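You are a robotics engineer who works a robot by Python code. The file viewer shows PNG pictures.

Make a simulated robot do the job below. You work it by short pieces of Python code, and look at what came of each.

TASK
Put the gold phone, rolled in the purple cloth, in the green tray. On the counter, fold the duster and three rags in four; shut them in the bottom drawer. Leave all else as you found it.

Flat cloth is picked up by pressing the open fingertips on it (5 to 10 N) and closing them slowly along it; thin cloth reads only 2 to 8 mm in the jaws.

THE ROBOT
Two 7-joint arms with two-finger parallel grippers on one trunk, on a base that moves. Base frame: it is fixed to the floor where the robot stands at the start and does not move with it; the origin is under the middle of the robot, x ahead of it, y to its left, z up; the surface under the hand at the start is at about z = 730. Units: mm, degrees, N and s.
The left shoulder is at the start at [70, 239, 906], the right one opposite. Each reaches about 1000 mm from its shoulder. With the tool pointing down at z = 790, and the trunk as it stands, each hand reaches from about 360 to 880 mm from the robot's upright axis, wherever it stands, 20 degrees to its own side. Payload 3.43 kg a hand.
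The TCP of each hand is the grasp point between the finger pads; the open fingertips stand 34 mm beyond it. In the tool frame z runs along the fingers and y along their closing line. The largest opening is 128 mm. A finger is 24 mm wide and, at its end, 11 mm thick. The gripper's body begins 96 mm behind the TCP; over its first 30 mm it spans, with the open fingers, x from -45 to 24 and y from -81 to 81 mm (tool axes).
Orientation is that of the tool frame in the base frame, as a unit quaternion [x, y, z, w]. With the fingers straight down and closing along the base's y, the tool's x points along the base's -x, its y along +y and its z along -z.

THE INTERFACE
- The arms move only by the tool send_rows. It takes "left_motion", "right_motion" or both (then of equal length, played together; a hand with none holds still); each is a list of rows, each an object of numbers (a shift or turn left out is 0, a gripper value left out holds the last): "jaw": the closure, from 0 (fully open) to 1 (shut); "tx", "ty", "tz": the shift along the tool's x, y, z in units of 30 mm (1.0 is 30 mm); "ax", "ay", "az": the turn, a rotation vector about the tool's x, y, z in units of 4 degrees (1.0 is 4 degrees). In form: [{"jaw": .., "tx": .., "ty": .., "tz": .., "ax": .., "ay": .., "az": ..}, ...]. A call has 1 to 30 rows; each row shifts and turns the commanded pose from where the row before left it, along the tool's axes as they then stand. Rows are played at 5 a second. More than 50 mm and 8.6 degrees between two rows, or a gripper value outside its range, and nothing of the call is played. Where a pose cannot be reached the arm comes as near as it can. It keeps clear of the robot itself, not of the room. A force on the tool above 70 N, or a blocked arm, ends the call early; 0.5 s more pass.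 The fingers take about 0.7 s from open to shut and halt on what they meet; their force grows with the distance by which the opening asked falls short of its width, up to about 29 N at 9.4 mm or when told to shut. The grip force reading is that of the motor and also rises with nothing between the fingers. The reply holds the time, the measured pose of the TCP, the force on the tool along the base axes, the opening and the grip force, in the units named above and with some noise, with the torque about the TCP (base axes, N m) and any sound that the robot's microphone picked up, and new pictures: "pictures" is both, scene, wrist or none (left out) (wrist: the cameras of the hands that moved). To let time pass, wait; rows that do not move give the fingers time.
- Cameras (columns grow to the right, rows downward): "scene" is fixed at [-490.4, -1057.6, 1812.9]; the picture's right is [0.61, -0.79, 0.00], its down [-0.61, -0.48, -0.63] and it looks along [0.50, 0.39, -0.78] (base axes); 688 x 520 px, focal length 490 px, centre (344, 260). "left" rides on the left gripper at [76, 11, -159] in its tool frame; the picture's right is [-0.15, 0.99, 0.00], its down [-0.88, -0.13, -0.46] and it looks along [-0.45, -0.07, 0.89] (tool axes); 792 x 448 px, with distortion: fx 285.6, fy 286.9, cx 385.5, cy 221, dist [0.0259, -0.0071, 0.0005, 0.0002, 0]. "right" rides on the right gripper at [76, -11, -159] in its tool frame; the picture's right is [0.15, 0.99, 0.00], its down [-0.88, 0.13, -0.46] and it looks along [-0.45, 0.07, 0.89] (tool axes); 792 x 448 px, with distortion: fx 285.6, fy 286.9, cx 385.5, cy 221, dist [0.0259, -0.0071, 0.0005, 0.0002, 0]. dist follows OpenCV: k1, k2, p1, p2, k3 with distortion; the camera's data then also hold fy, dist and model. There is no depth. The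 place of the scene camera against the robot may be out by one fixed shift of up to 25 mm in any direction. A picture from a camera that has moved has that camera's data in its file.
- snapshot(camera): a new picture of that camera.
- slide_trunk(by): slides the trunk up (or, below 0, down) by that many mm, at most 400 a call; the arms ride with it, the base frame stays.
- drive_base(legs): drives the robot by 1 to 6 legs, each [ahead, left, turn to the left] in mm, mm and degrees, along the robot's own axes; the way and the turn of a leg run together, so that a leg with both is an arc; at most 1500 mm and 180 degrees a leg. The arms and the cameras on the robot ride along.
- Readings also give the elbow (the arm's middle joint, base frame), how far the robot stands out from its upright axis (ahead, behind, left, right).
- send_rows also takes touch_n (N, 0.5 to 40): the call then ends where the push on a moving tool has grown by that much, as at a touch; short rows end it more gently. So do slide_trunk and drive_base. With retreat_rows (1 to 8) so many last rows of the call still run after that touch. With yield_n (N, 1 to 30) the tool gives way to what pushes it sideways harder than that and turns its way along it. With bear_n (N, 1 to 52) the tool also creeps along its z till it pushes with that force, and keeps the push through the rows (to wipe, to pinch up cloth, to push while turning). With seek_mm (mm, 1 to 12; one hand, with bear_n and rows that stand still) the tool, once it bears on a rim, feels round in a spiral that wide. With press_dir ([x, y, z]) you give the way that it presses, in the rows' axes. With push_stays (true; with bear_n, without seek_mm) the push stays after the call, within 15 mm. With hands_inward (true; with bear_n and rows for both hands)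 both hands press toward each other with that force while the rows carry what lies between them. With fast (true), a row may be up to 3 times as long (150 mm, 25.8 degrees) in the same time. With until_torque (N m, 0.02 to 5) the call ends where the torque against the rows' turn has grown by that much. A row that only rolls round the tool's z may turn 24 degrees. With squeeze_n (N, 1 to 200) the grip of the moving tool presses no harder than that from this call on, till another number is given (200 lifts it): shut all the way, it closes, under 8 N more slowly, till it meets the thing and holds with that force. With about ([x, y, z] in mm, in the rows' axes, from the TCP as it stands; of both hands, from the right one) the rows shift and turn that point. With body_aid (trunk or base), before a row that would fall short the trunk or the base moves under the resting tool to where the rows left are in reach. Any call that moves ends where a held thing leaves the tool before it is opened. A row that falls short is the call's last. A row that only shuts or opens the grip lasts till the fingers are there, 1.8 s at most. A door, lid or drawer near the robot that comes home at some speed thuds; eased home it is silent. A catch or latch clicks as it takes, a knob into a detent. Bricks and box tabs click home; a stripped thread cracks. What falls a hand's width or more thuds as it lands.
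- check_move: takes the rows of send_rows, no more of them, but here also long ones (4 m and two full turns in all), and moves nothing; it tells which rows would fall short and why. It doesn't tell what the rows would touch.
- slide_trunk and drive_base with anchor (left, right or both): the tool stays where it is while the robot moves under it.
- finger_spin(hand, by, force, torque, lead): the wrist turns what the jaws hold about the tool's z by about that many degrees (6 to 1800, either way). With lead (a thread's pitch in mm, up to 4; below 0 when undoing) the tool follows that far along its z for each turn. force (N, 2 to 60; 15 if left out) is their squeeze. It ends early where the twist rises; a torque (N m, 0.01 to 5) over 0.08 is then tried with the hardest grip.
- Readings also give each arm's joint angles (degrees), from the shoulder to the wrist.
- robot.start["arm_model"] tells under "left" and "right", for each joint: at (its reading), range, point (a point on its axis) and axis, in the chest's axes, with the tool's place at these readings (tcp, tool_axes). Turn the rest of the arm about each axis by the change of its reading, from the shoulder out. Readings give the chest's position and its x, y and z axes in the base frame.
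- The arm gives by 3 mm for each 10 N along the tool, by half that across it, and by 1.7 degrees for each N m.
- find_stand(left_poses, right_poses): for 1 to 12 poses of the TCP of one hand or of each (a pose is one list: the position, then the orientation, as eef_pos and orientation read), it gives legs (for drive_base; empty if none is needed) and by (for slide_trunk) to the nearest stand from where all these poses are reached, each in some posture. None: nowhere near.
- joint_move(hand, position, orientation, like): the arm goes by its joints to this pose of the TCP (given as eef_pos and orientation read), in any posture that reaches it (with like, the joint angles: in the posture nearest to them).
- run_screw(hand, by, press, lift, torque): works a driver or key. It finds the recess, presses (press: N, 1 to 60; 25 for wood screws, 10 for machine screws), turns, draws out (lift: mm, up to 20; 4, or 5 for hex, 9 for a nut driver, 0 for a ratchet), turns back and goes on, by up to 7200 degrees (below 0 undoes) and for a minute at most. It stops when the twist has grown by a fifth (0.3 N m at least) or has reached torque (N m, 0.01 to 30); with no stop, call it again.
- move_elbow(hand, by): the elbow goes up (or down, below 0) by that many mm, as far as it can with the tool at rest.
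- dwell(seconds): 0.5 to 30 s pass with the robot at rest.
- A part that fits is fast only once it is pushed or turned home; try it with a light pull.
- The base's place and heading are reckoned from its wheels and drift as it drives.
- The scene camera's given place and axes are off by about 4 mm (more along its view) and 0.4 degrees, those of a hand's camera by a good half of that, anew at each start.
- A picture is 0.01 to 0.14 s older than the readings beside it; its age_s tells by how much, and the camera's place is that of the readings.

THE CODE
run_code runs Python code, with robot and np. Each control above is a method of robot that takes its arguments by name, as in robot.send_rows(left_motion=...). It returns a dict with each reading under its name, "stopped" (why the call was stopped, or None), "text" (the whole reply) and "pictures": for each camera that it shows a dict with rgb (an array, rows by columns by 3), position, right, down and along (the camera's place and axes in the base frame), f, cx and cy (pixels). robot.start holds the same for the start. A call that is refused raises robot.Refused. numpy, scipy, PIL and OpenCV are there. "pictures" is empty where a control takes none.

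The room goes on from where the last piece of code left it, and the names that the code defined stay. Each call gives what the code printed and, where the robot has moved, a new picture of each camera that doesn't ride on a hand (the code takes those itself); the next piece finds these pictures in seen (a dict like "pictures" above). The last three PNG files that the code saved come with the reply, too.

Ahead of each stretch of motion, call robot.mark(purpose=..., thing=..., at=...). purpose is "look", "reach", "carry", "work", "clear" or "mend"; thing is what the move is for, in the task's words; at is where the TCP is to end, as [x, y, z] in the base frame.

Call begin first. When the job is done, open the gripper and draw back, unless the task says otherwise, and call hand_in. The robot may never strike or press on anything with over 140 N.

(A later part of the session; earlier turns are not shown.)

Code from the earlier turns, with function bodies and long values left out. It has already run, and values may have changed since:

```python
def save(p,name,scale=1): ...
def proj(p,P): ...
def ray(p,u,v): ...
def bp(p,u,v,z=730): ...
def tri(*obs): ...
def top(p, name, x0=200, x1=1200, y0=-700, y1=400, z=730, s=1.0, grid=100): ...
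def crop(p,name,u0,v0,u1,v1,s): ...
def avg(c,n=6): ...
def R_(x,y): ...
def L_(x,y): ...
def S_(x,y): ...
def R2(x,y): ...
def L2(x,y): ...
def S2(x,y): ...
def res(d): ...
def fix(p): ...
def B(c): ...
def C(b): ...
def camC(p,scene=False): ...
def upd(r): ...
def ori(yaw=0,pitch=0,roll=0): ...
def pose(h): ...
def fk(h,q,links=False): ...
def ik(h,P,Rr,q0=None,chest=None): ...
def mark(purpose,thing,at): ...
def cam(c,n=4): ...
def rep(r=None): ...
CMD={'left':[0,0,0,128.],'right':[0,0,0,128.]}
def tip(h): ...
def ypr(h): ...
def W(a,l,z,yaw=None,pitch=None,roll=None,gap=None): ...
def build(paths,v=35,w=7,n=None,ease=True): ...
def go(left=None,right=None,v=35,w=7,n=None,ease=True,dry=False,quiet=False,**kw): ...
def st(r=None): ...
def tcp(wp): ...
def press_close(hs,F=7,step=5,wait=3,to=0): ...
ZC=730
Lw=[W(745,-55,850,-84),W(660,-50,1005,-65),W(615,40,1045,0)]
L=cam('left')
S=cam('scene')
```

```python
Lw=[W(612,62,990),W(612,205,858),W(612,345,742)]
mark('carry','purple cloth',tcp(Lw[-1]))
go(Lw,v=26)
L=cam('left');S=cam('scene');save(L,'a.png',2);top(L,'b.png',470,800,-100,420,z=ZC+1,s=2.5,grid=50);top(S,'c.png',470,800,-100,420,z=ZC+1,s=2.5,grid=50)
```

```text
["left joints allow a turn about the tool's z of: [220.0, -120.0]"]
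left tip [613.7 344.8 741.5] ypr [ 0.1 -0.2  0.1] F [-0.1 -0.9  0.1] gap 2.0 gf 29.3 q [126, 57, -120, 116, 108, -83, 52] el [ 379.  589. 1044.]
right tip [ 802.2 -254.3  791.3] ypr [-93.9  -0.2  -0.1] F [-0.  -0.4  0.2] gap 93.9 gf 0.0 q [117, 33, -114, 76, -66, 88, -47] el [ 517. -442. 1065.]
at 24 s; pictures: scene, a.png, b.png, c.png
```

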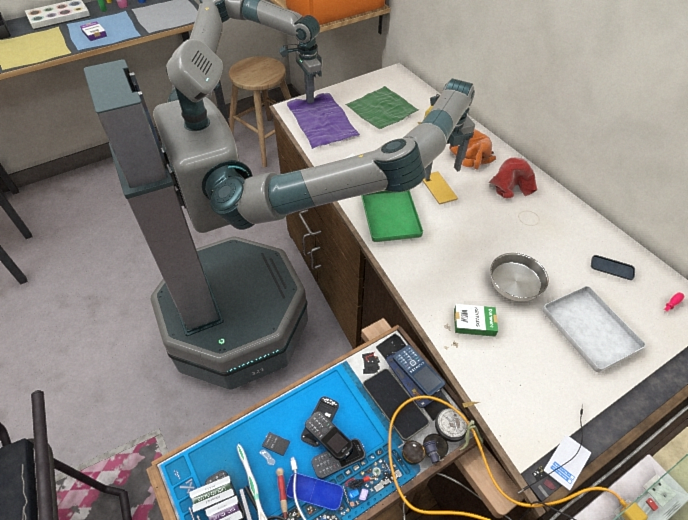

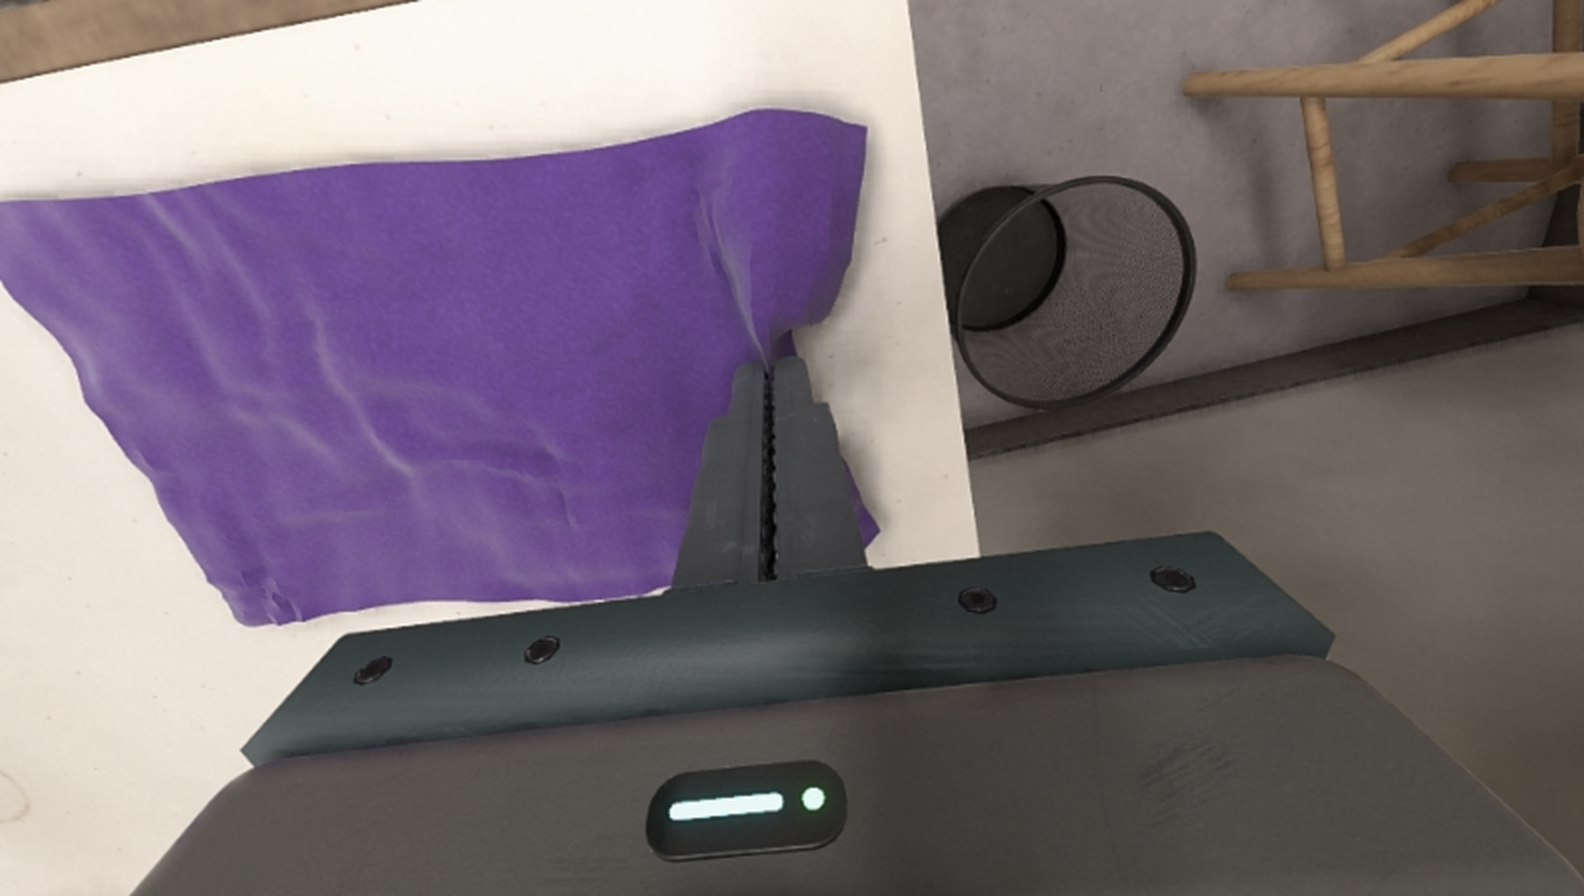

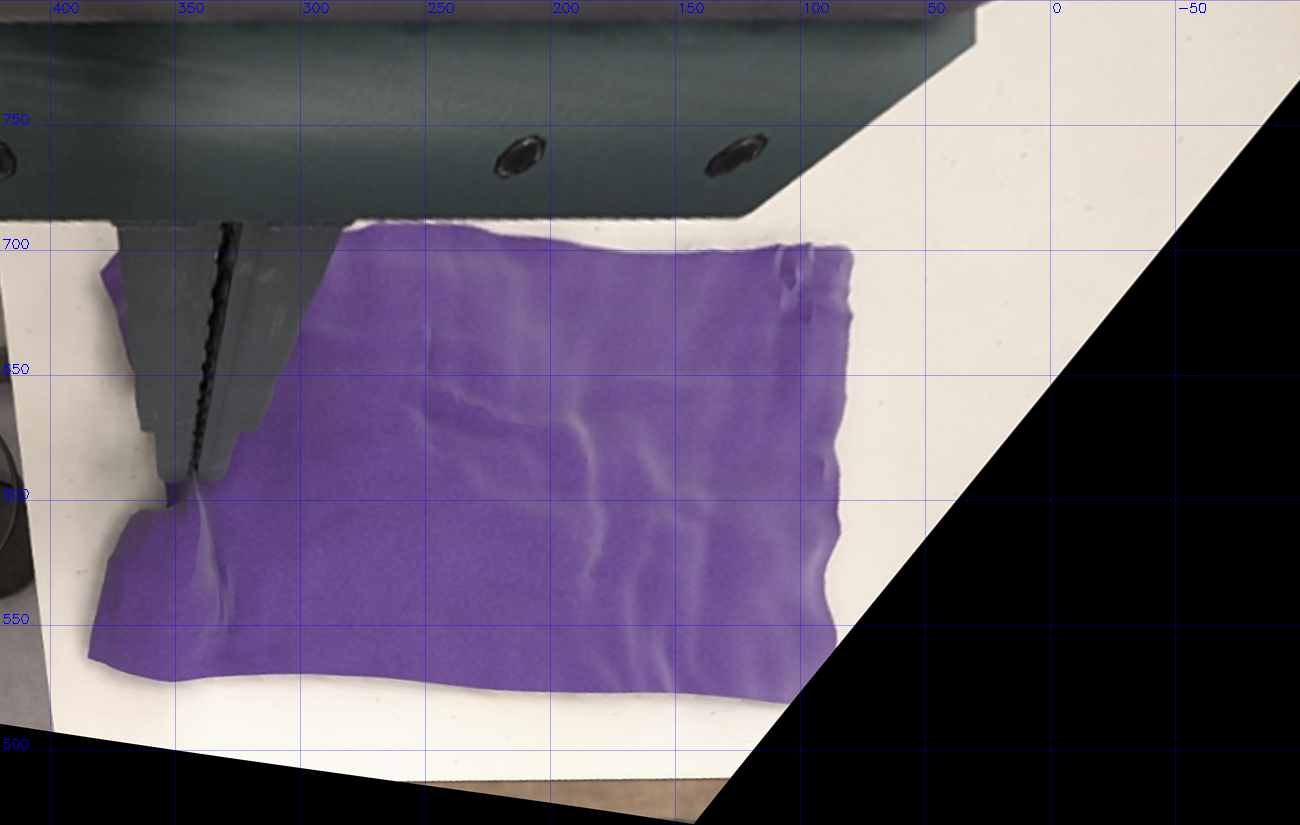

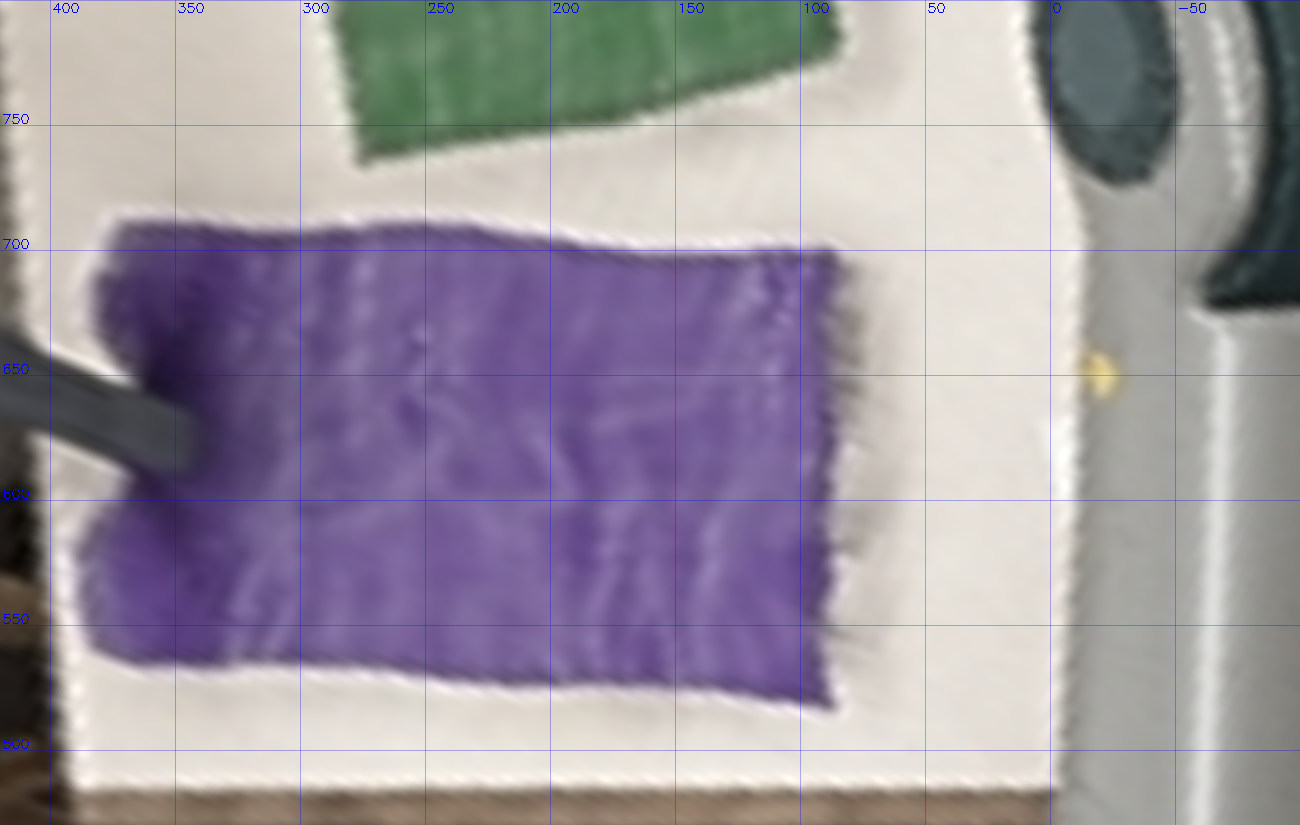

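```python
mark('reach','gold phone',(798,-252,766))
go(right=[W(798,-252.5,750,-95,0,0,84),W(798,-252.5,731.8)],v=22)
go(right=[W(798,-252.5,731.8,gap=50)],n=3)
go(right=[W(798,-252.5,731.8,gap=0)],n=1)
Rr=cam('right',2);save(Rr,'a.png',1.5)
```

```text
["right joints allow a turn about the tool's z of: [220.0, -130.0]"]
left tip [613.6 344.6 741.6] ypr [ 0.1 -0.2 -0.1] F [-0.2 -1.   0.2] gap 2.0 gf 28.8 q [126, 57, -120, 116, 108, -83, 52] el [ 379.  589. 1044.]
right tip [ 798.4 -252.3  731.6] ypr [-94.9   0.4  -0. ] F [-0.1 -0.   0.2] gap 84.8 gf 0.1 q [113, 35, -115, 81, -70, 82, -43] el [ 522. -453. 1038.]
["right joints allow a turn about the tool's z of: [220.0, -130.0]"]
left tip [613.7 344.5 741.5] ypr [ 0.1 -0.2 -0.1] F [-0.3 -0.9  0. ] gap 2.0 gf 29.3 q [126, 57, -120, 116, 108, -83, 52] el [ 379.  589. 1044.]
right tip [ 798.7 -253.7  731.5] ypr [-94.8   0.1  -0.1] F [0.3 0.1 0.5] gap 65.4 gf 29.3 q [113, 35, -115, 81, -70, 82, -44] el [ 522. -453. 1038.]
["right joints allow a turn about the tool's z of: [220.0, -130.0]"]
left tip [613.6 344.6 741.6] ypr [ 0.1 -0.2 -0.1] F [-0.3 -0.9  0. ] gap 2.0 gf 29.2 q [126, 57, -120, 116, 108, -83, 52] el [ 379.  589. 1044.]
right tip [ 798.5 -253.8  731.5] ypr [-94.9   0.1  -0.1] F [-0.4 -0.6  1.3] gap 65.4 gf 28.8 q [113, 35, -115, 81, -70, 82, -44] el [ 522. -453. 1038.]
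at 28 s; pictures: scene, a.png
```

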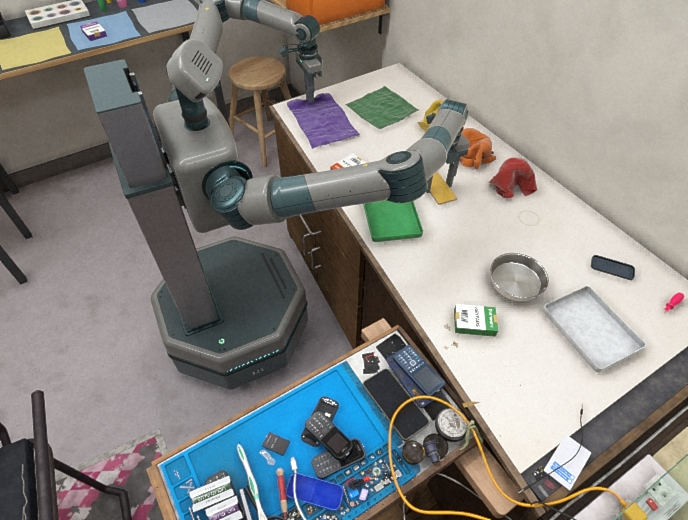

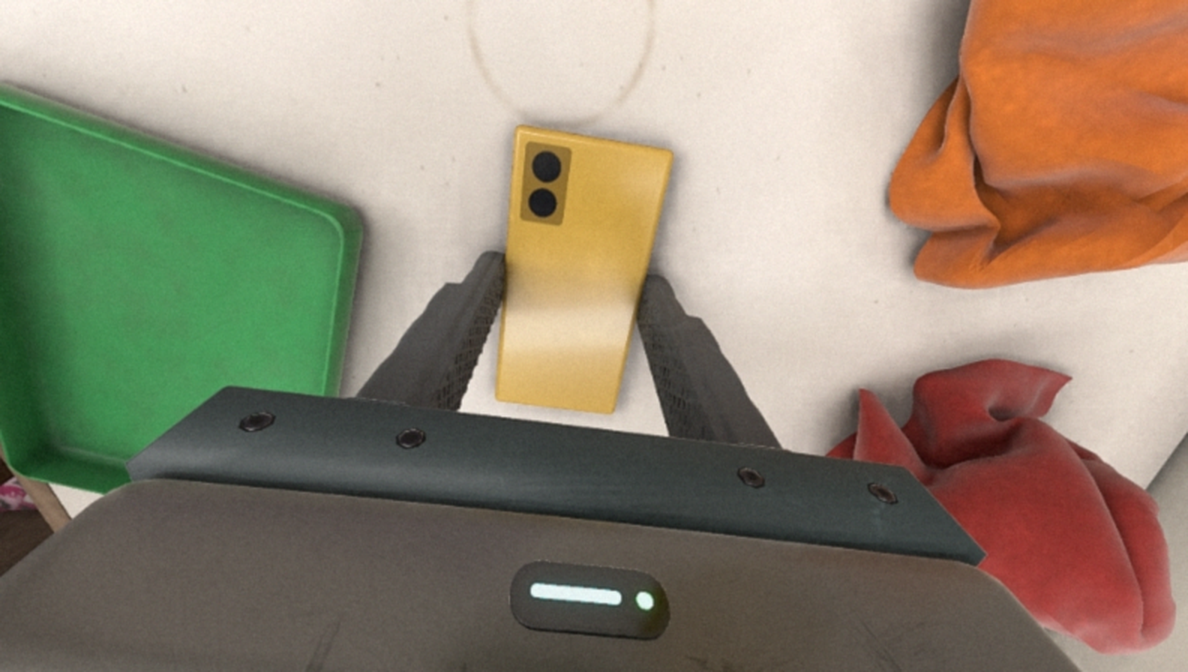

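```python
Rw=[W(785,-225,800,-88),W(680,0,815,-40),W(615,175,775,-3),W(612,188,742,-2)]
Lw=[W(613,345,742,0,0,-8),W(613,345,744,0,0,-22),W(613,345,745,0,0,-28),W(613,345,745,0,0,-28)]
go(Lw,Rw,dry=True)
```

```text
rows 19
every row is in reach
at 28 s; pictures: scene
```

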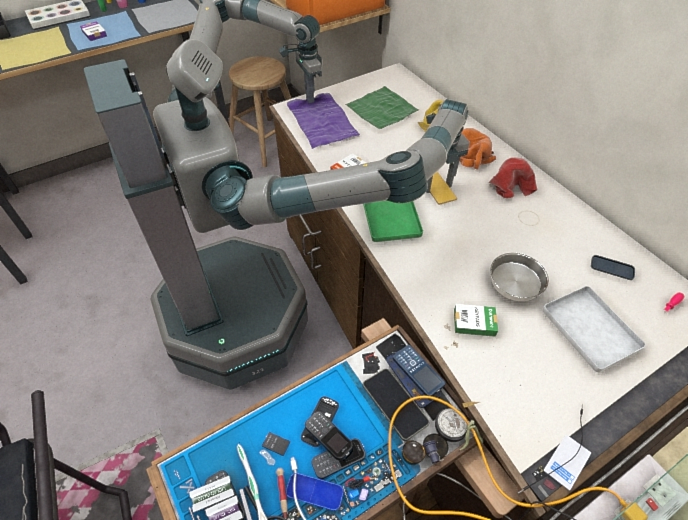

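```python
mark('carry','gold phone',(612,188,767))
go(Lw,Rw,v=32)
go(right=[W(612,188,730)],v=5,touch_n=4)
Rr=cam('right');L=cam('left');save(Rr,'a.png',1.5);top(Rr,'b.png',470,800,-20,420,z=ZC+1,s=2.5,grid=50);save(L,'c.png',1.5)
```

```text
["left joints allow a turn about the tool's z of: [210.0, -150.0]", "right joints allow a turn about the tool's z of: [210.0, -80.0]"]
left tip [613.5 345.7 744.7] ypr [ -0.1   0.2 -28. ] F [ 0.7 -1.9  1. ] gap 2.0 gf 29.2 q [121, 71, -116, 109, 123, -74, 32] el [315. 638. 980.]
right tip [612.8 190.2 743.4] ypr [-2.3  0.1  0.1] F [-0.1 -0.2 -1. ] gap 65.4 gf 28.6 q [110, -7, -98, 83, -69, 82, -89] el [ 570. -148. 1047.]
["right joints allow a turn about the tool's z of: [210.0, -80.0]", "stopped in row 4 (right hand): the force on the tool changed by as much as was asked; the commanded pose now lies on the row's line, as far along as the tool got"]
STOPPED stopped in row 4 (right hand): the force on the tool changed by as much as was asked; the commanded pose now lies on the row's line, as far along as the tool got
left tip [613.6 345.8 744.5] ypr [ -0.1   0.2 -28. ] F [ 0.7 -1.7  0.8] gap 2.0 gf 28.9 q [121, 71, -116, 109, 123, -74, 32] el [315. 638. 980.]
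right tip [612.  188.3 732.2] ypr [-2.3  0.1  0.1] F [ 1.  -0.   1.2] gap 65.4 gf 28.0 q [109, -7, -98, 84, -70, 82, -88] el [ 572. -149. 1041.]
at 34 s; pictures: scene, a.png, b.png, c.png
```

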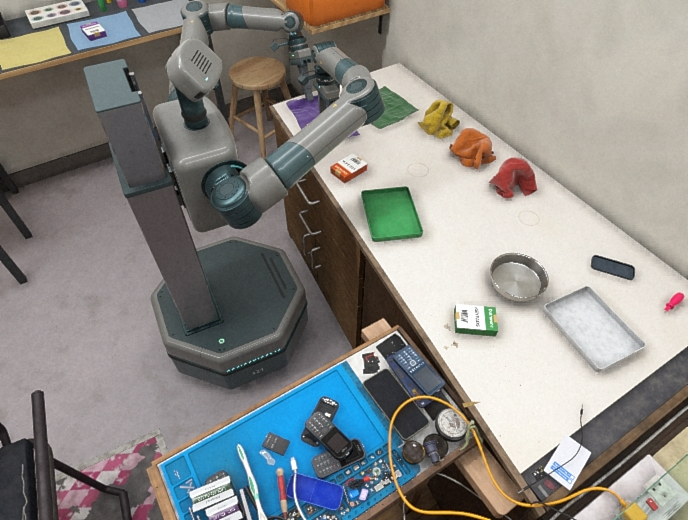

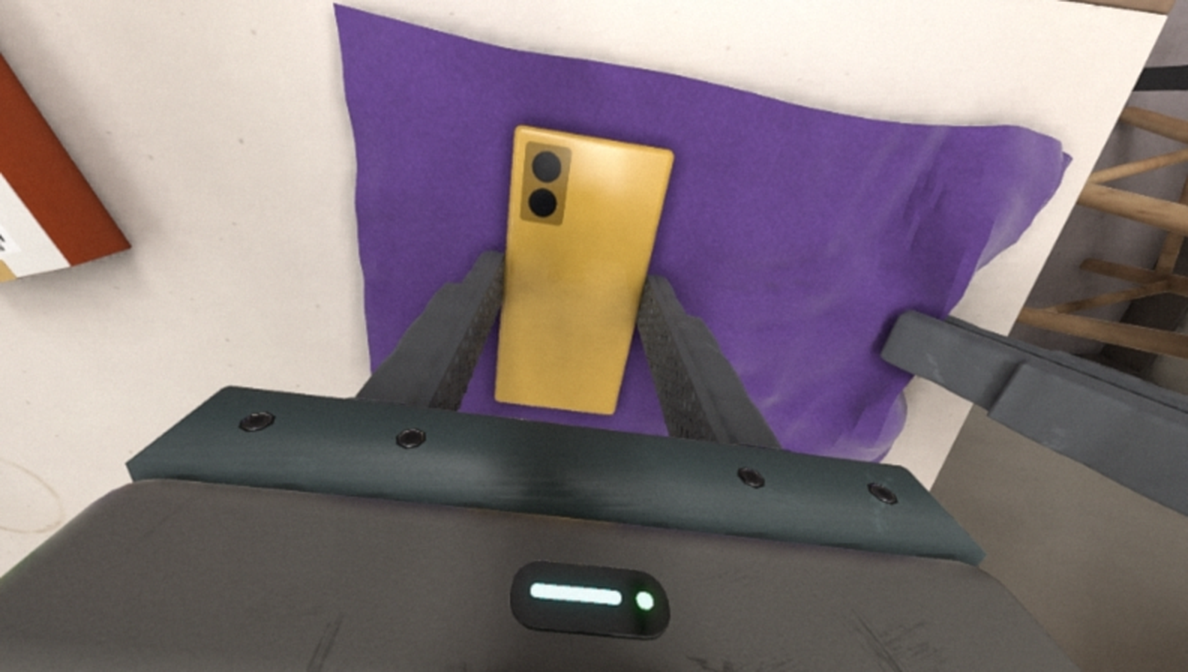

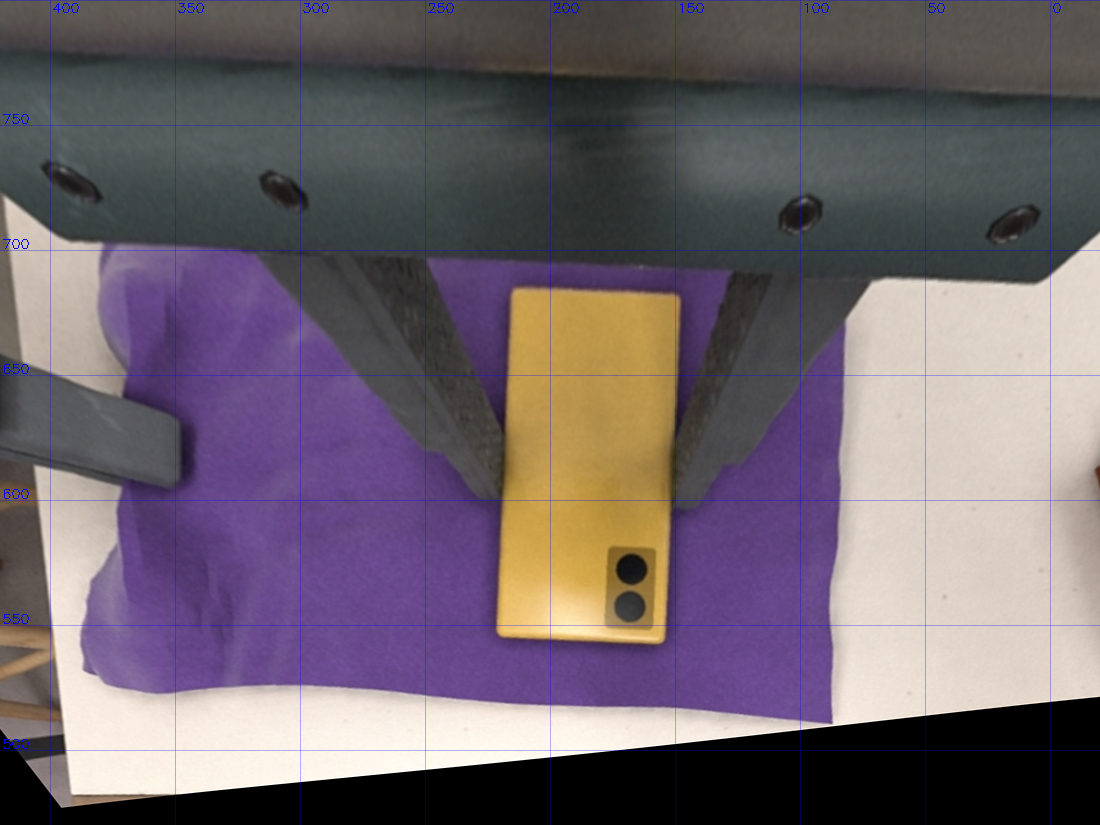

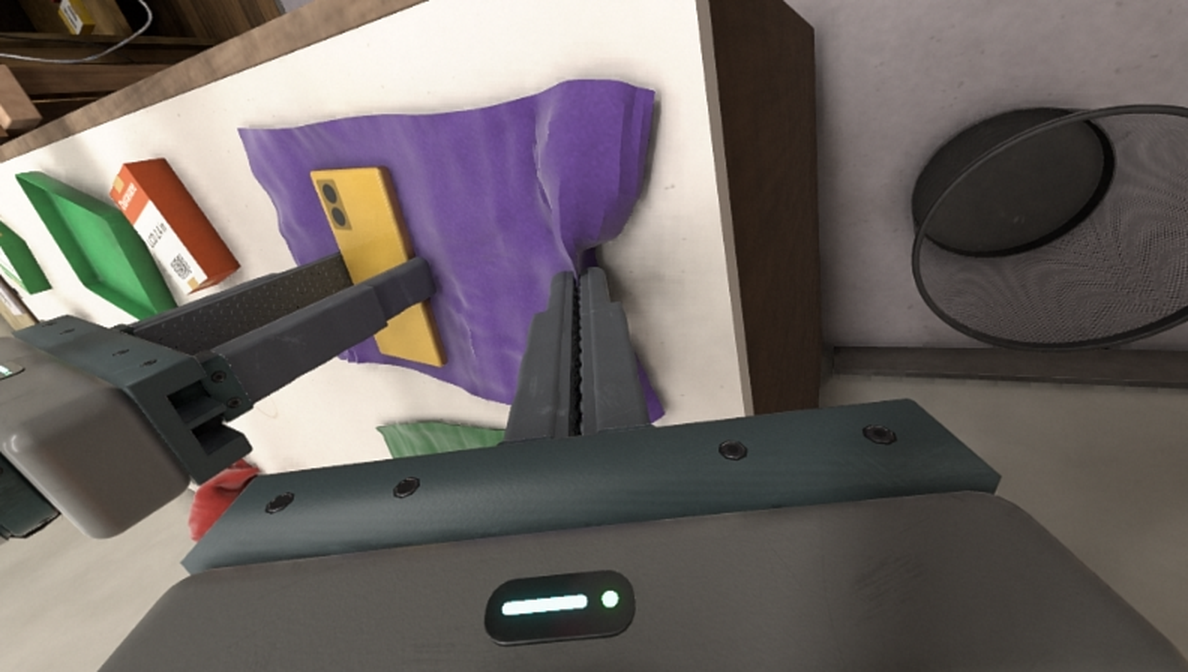

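```python
def press_close(hs,F=7,step=5,wait=3,to=0,shift=None):
    """shift: dict hand -> counter-frame (da,dl) made while closing"""
    if isinstance(hs,str): hs=[hs]
    g0=max(CMD[h][3] for h in hs);n=max(1,int(round((g0-to)/step)))
    rows={}
    for h in hs:
        R=pose(h)[1];d=np.zeros(3)
        if shift and h in shift: d=R.inv().apply([*shift[h],0])/n/30
        j=lambda g: float(1-g/128)
        rows[h+'_motion']=[dict(jaw=j(CMD[h][3]))]*wait+[dict(jaw=j(g),tx=float(d[0]),ty=float(d[1]),tz=float(d[2])) for g in np.linspace(CMD[h][3],to,n+1)[1:]]+[dict(jaw=j(to))]
        CMD[h][3]=to
    r=upd(robot.send_rows(**rows,bear_n=F))
    extra=[x for x in r['text'].split('\n') if not any(x.startswith(k) for k in('left_','right_','trunk','robot x','stands','chest','left joints','right joints'))]
    print(extra);st(r);return r
mark('clear','gold phone',(612,188,790))
CMD['right'][3]=65
go(right=[W(612,188.3,733,gap=76)],n=2,quiet=True)
mark('reach','purple cloth',(612,110,766))
go(right=[W(612,188,752,gap=76),W(612,150,760,gap=60),W(612,111,748,gap=30),W(612,110,734,gap=30)],v=20)
press_close('right',shift={'right':(0,12)})
Rr=cam('right');save(Rr,'a.png',1.5)
```

```text
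["right joints allow a turn about the tool's z of: [210.0, -80.0]"]
["right joints allow a turn about the tool's z of: [270.0, -80.0]"]
left tip [613.6 345.8 744.6] ypr [ -0.1   0.2 -28. ] F [ 0.7 -1.7  0.9] gap 2.0 gf 29.4 q [121, 71, -116, 109, 123, -74, 32] el [315. 638. 980.]
right tip [612.7 109.5 733.9] ypr [-2.3  0.4  0.1] F [ 0.  -0.1  0.3] gap 30.3 gf 0.0 q [110, 4, -99, 96, -71, 81, -87] el [ 579. -227. 1049.]
['t: 39.4']
left tip [613.4 345.7 744.8] ypr [ -0.1   0.2 -28. ] F [ 0.8 -1.7  0.9] gap 2.0 gf 28.9 q [121, 71, -116, 109, 123, -74, 32] el [315. 638. 980.]
right tip [612.5 120.5 730.8] ypr [-2.4  0.4 -0.2] F [ 0.1 -1.7  7. ] gap 1.8 gf 7.6 q [110, 2, -99, 95, -71, 81, -87] el [ 580. -215. 1046.]
at 40 s; pictures: scene, a.png
```

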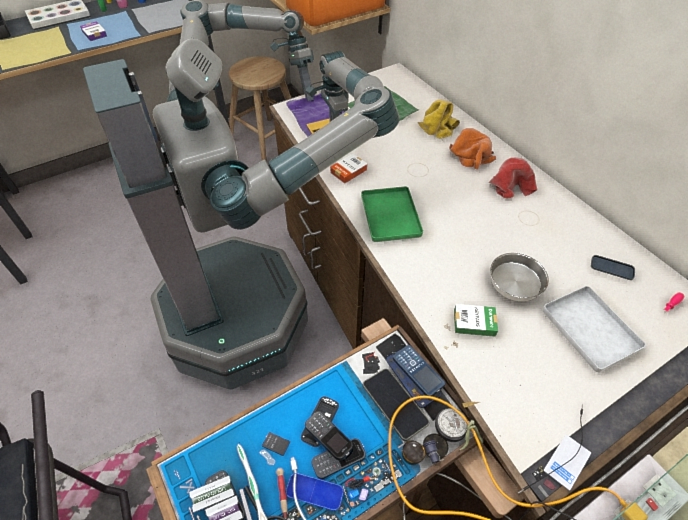

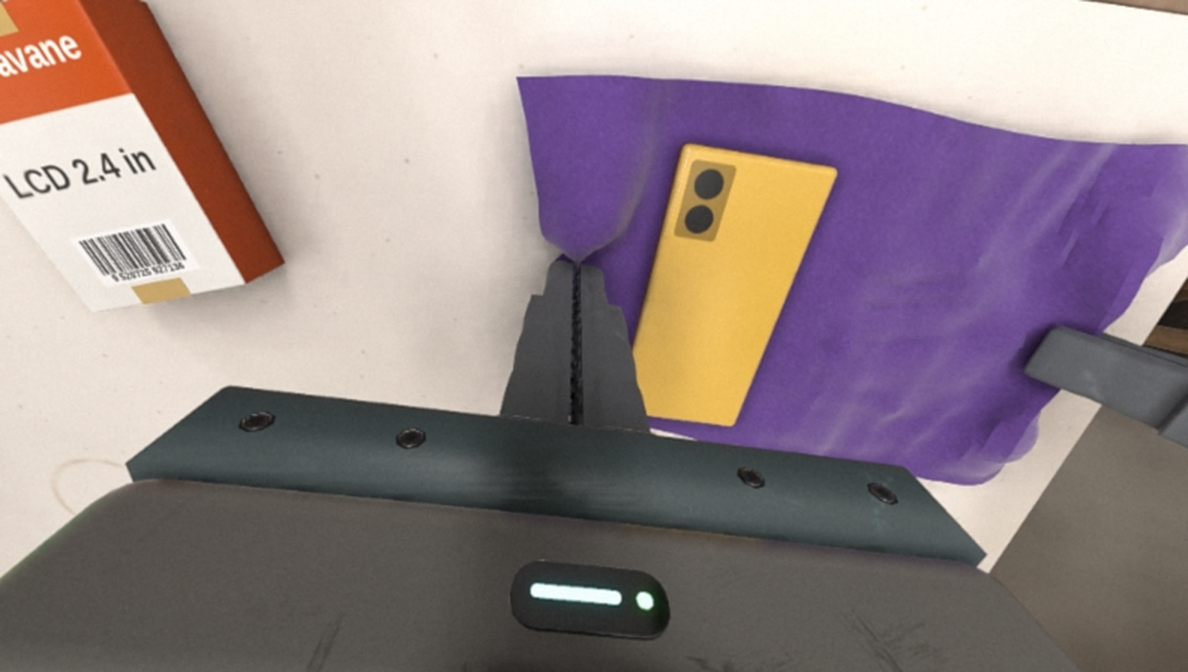

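```python
mark('work','purple cloth round the gold phone',(612,183,779))
go([W(613,345,745,0,0,-30),W(613,345,745,0,0,-33),W(613,345,745,0,0,-35),W(613,345,745,0,0,-36)],
   [W(612,129,752),W(612,152,766),W(612,174,759),W(612,184,746)],v=12)
Rr=cam('right');L=cam('left');save(Rr,'a.png',1.5);save(L,'b.png',1.5)
```

```text
["left joints allow a turn about the tool's z of: [200.0, -150.0]", "right joints allow a turn about the tool's z of: [220.0, -80.0]"]
left tip [612.9 345.  745.1] ypr [  0.   -0.1 -35.9] F [ 0.9 -1.4  0.5] gap 2.0 gf 29.2 q [117, 73, -114, 106, 130, -72, 26] el [303. 644. 964.]
right tip [611.7 184.6 744.2] ypr [-2.3  0.4  0.2] F [ 0.4 -0.8  0.5] gap 1.8 gf 7.1 q [110, -6, -97, 85, -70, 83, -88] el [ 572. -154. 1044.]
at 42 s; pictures: scene, a.png, b.png
```

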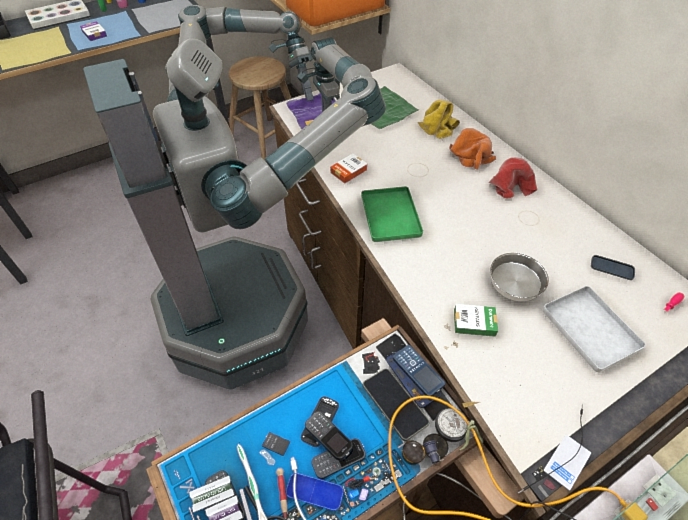

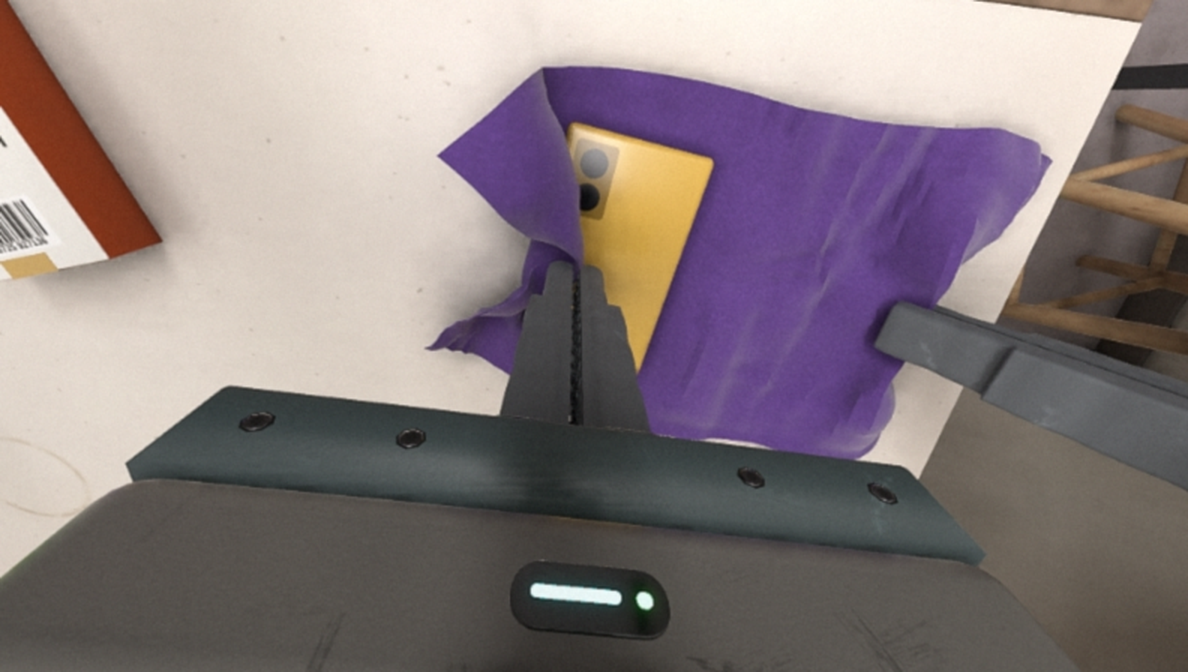

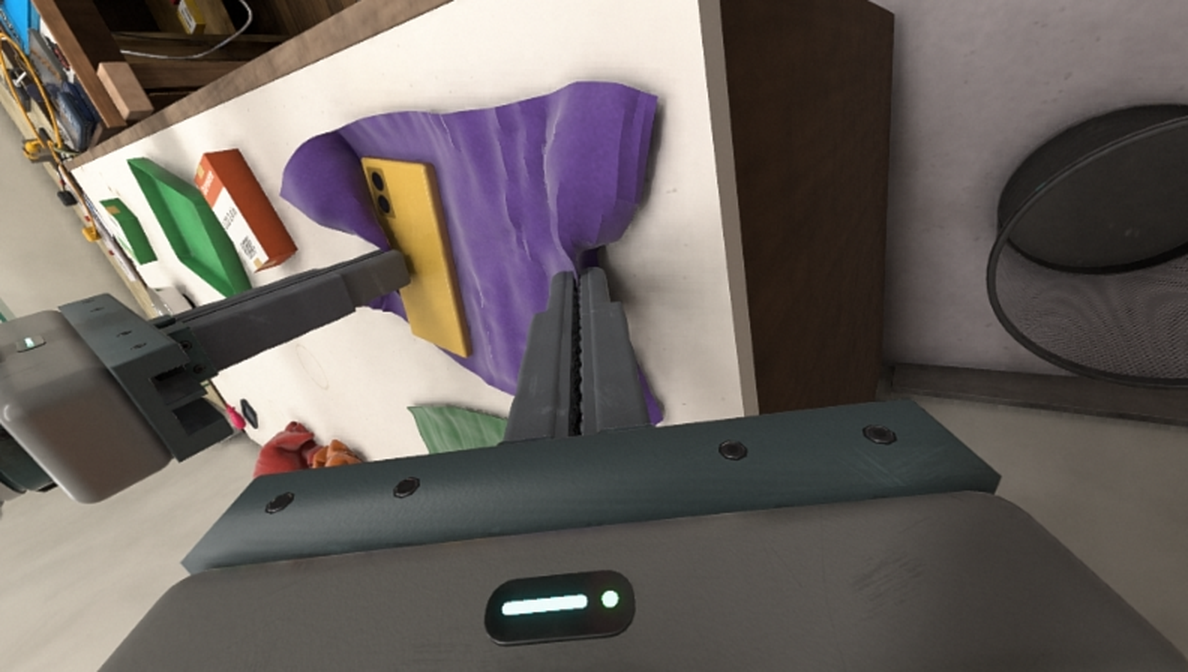

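```python
top(Rr,'a.png',470,760,60,420,z=739,s=3.5,grid=50);top(L,'b.png',470,760,60,420,z=739,s=3.5,grid=50)
S=cam('scene');crop(S,'c.png',270,40,400,170,8)
print('near wing',tri((Rr,440/1.5,155/1.5),(L,281/1.5,195/1.5)))
print('phone NL',tri((Rr,713/1.5,159/1.5),(L,428/1.5,163/1.5)),'NR',tri((Rr,571/1.5,124/1.5),(L,361/1.5,157/1.5)))
```

```text
near wing (array([556. , 128.4, 773.8]), [4.995463187685885, 2.7633353673813392])
phone NL (array([549.4, 237.5, 733. ]), [3.218285776679775, 2.5025926680069395]) NR (array([541.8, 173.3, 736. ]), [3.1418360975796027, 2.1012680567469553])
at 42 s; pictures: a.png, b.png, c.png
```

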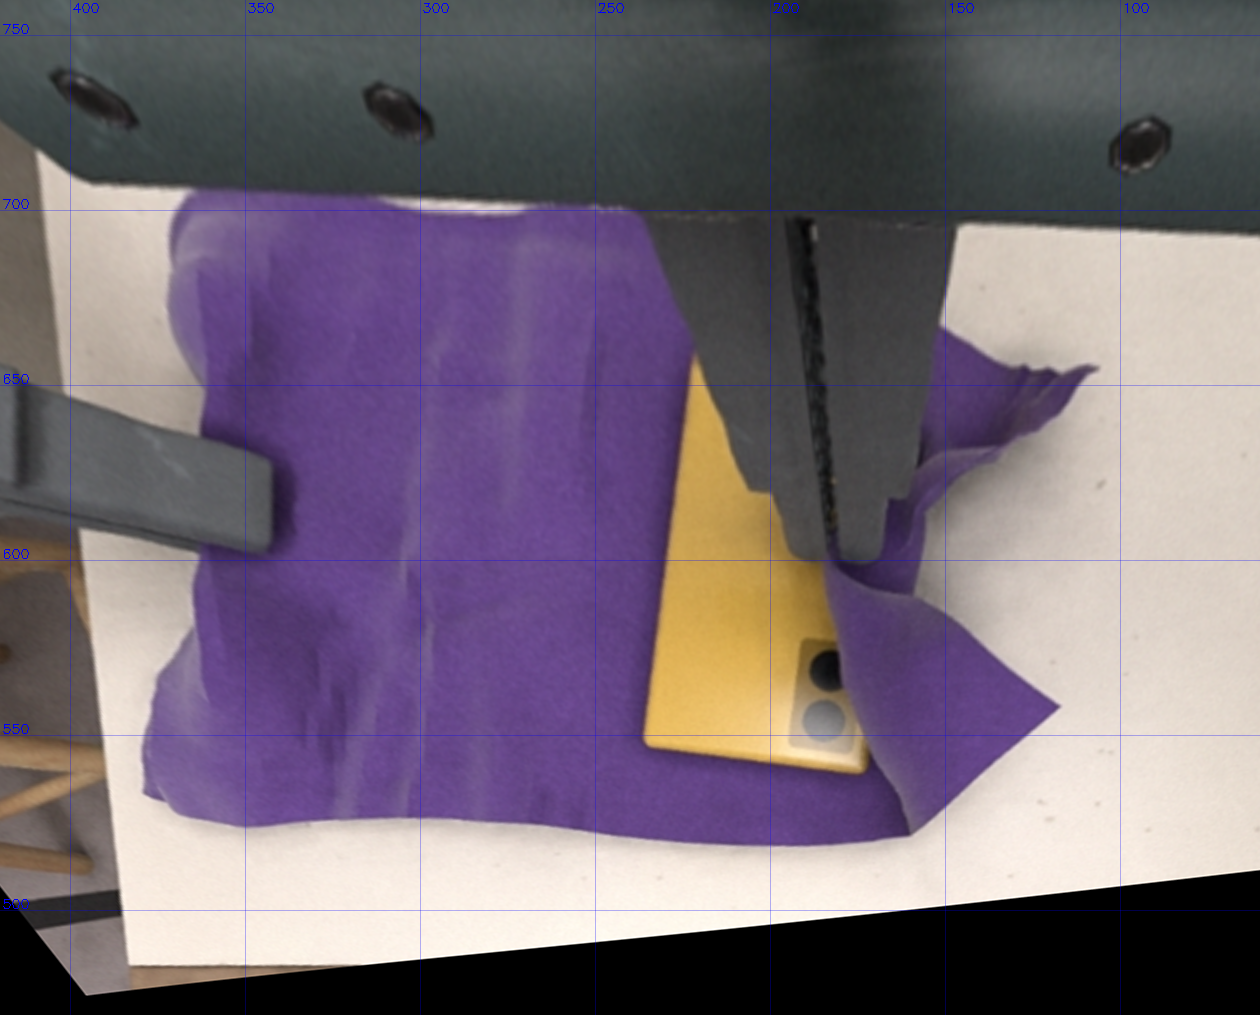

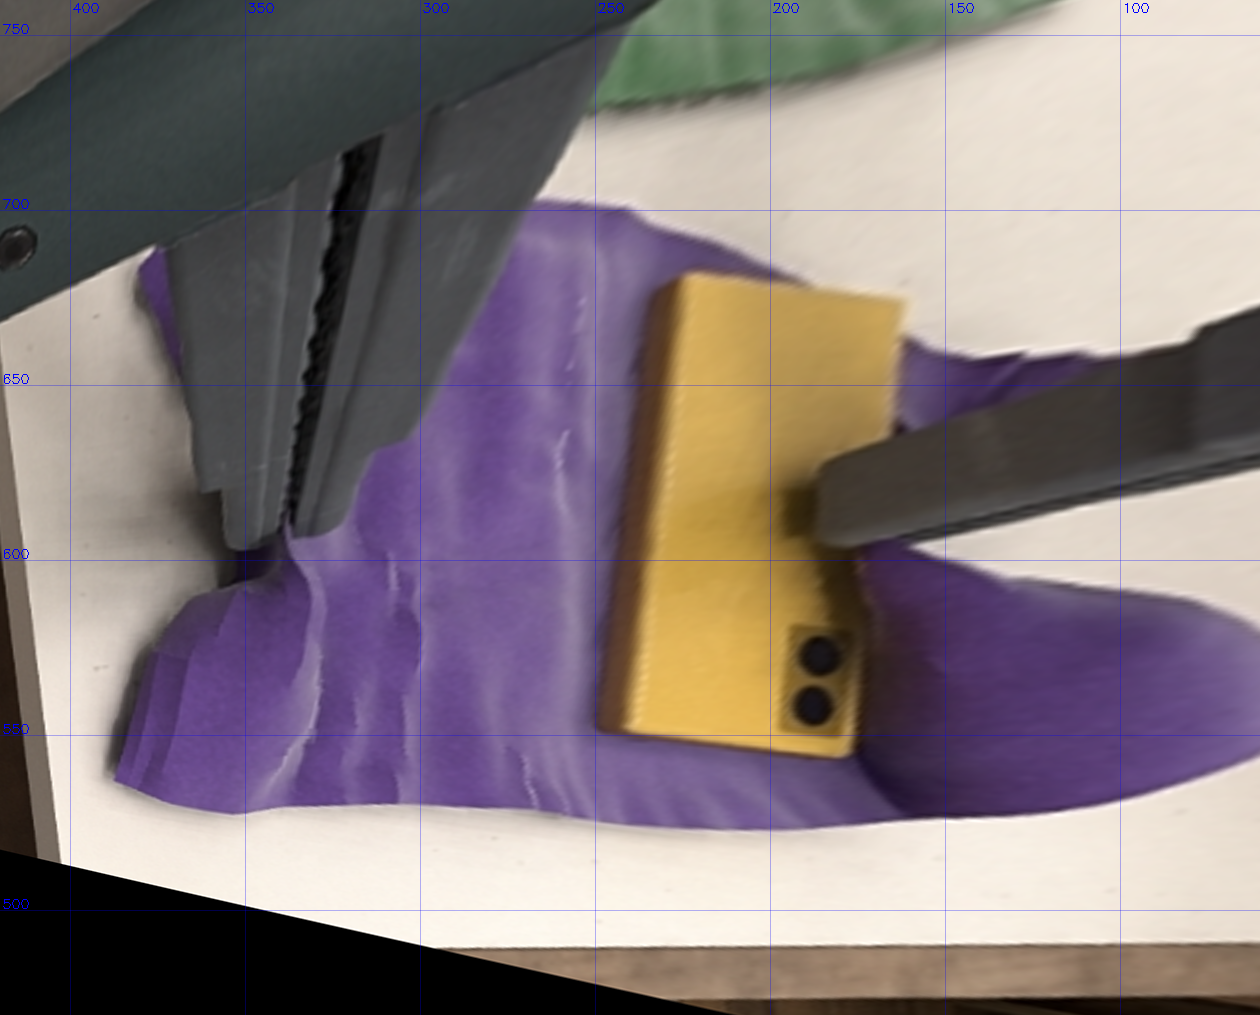

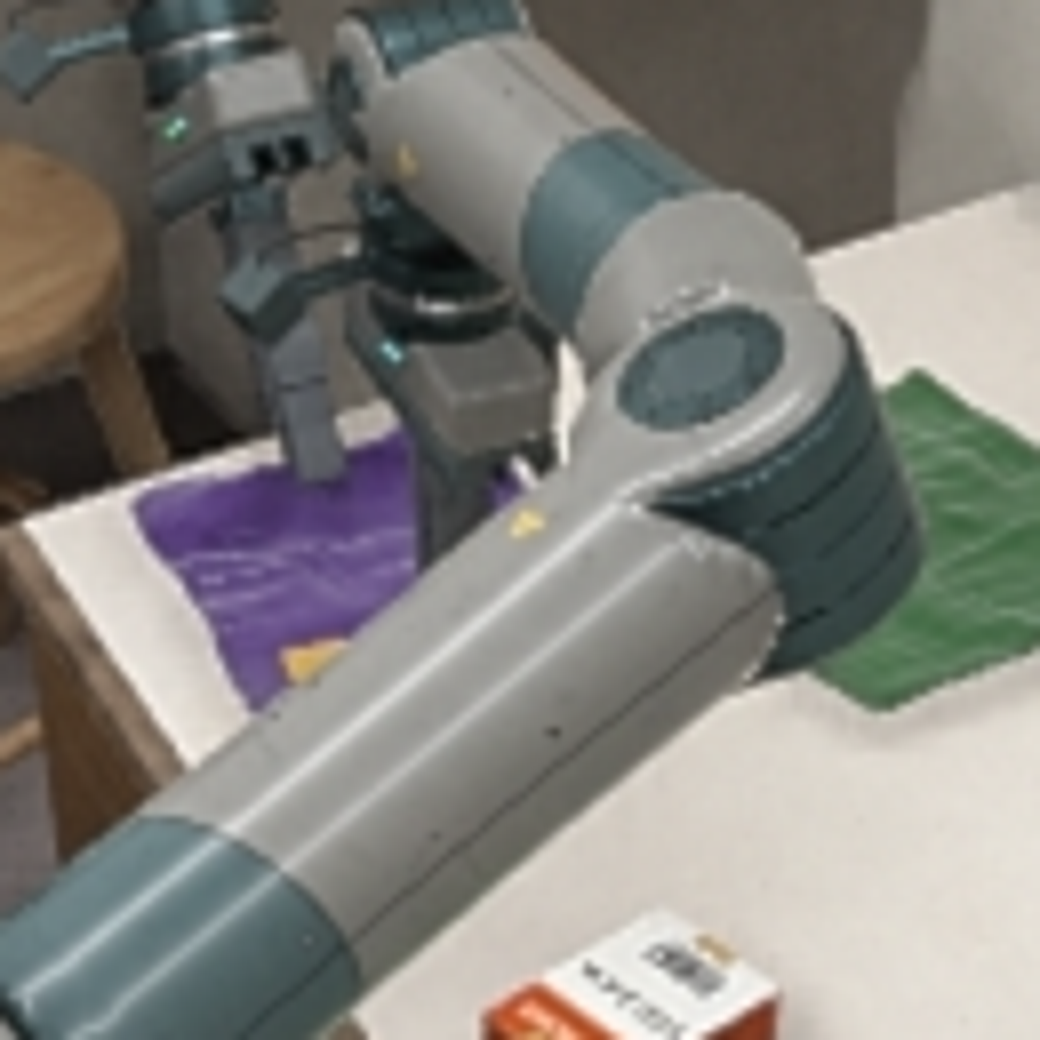

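```python
mark('mend','purple cloth',(614,104,766))
go([W(613,345,745,0,0,-33),W(613,345,744,0,0,-22),W(613,346,738,0,0,-8),W(613,347,733,0,0,0)],
   [W(612,168,760),W(613,142,760),W(615,122,744),W(616,117,733)],v=14,quiet=True)
go([W(613,364,732,gap=38)],[W(616,103,732,gap=30)],n=5,quiet=True)
go([W(590,335,790,gap=38),W(560,290,830,gap=34)],[W(630,90,790,-20),W(660,70,830,-60,gap=34)],v=30)
Rr=cam('right');L=cam('left');top(Rr,'a.png',470,760,40,420,z=732,s=3.2,grid=50);top(L,'b.png',470,760,40,420,z=732,s=3.2,grid=50)
```

```text
["left joints allow a turn about the tool's z of: [220.0, -120.0]", "right joints allow a turn about the tool's z of: [270.0, -80.0]"]
["left joints allow a turn about the tool's z of: [220.0, -120.0]", "right joints allow a turn about the tool's z of: [280.0, -80.0]"]
["left joints allow a turn about the tool's z of: [240.0, -120.0]", "right joints allow a turn about the tool's z of: [250.0, -130.0]"]
left tip [559.7 290.1 829.2] ypr [-0.1  0.1  0. ] F [ 0.1 -0.4  0.2] gap 34.8 gf 0.0 q [135, 54, -114, 122, 118, -89, 61] el [ 369.  570. 1094.]
right tip [660.   69.7 830.3] ypr [-59.9  -0.   -0. ] F [-0.2  0.1  0.3] gap 32.8 gf 0.0 q [120, 7, -101, 87, -60, 85, -44] el [ 550. -253. 1115.]
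at 49 s; pictures: scene, a.png, b.png
```

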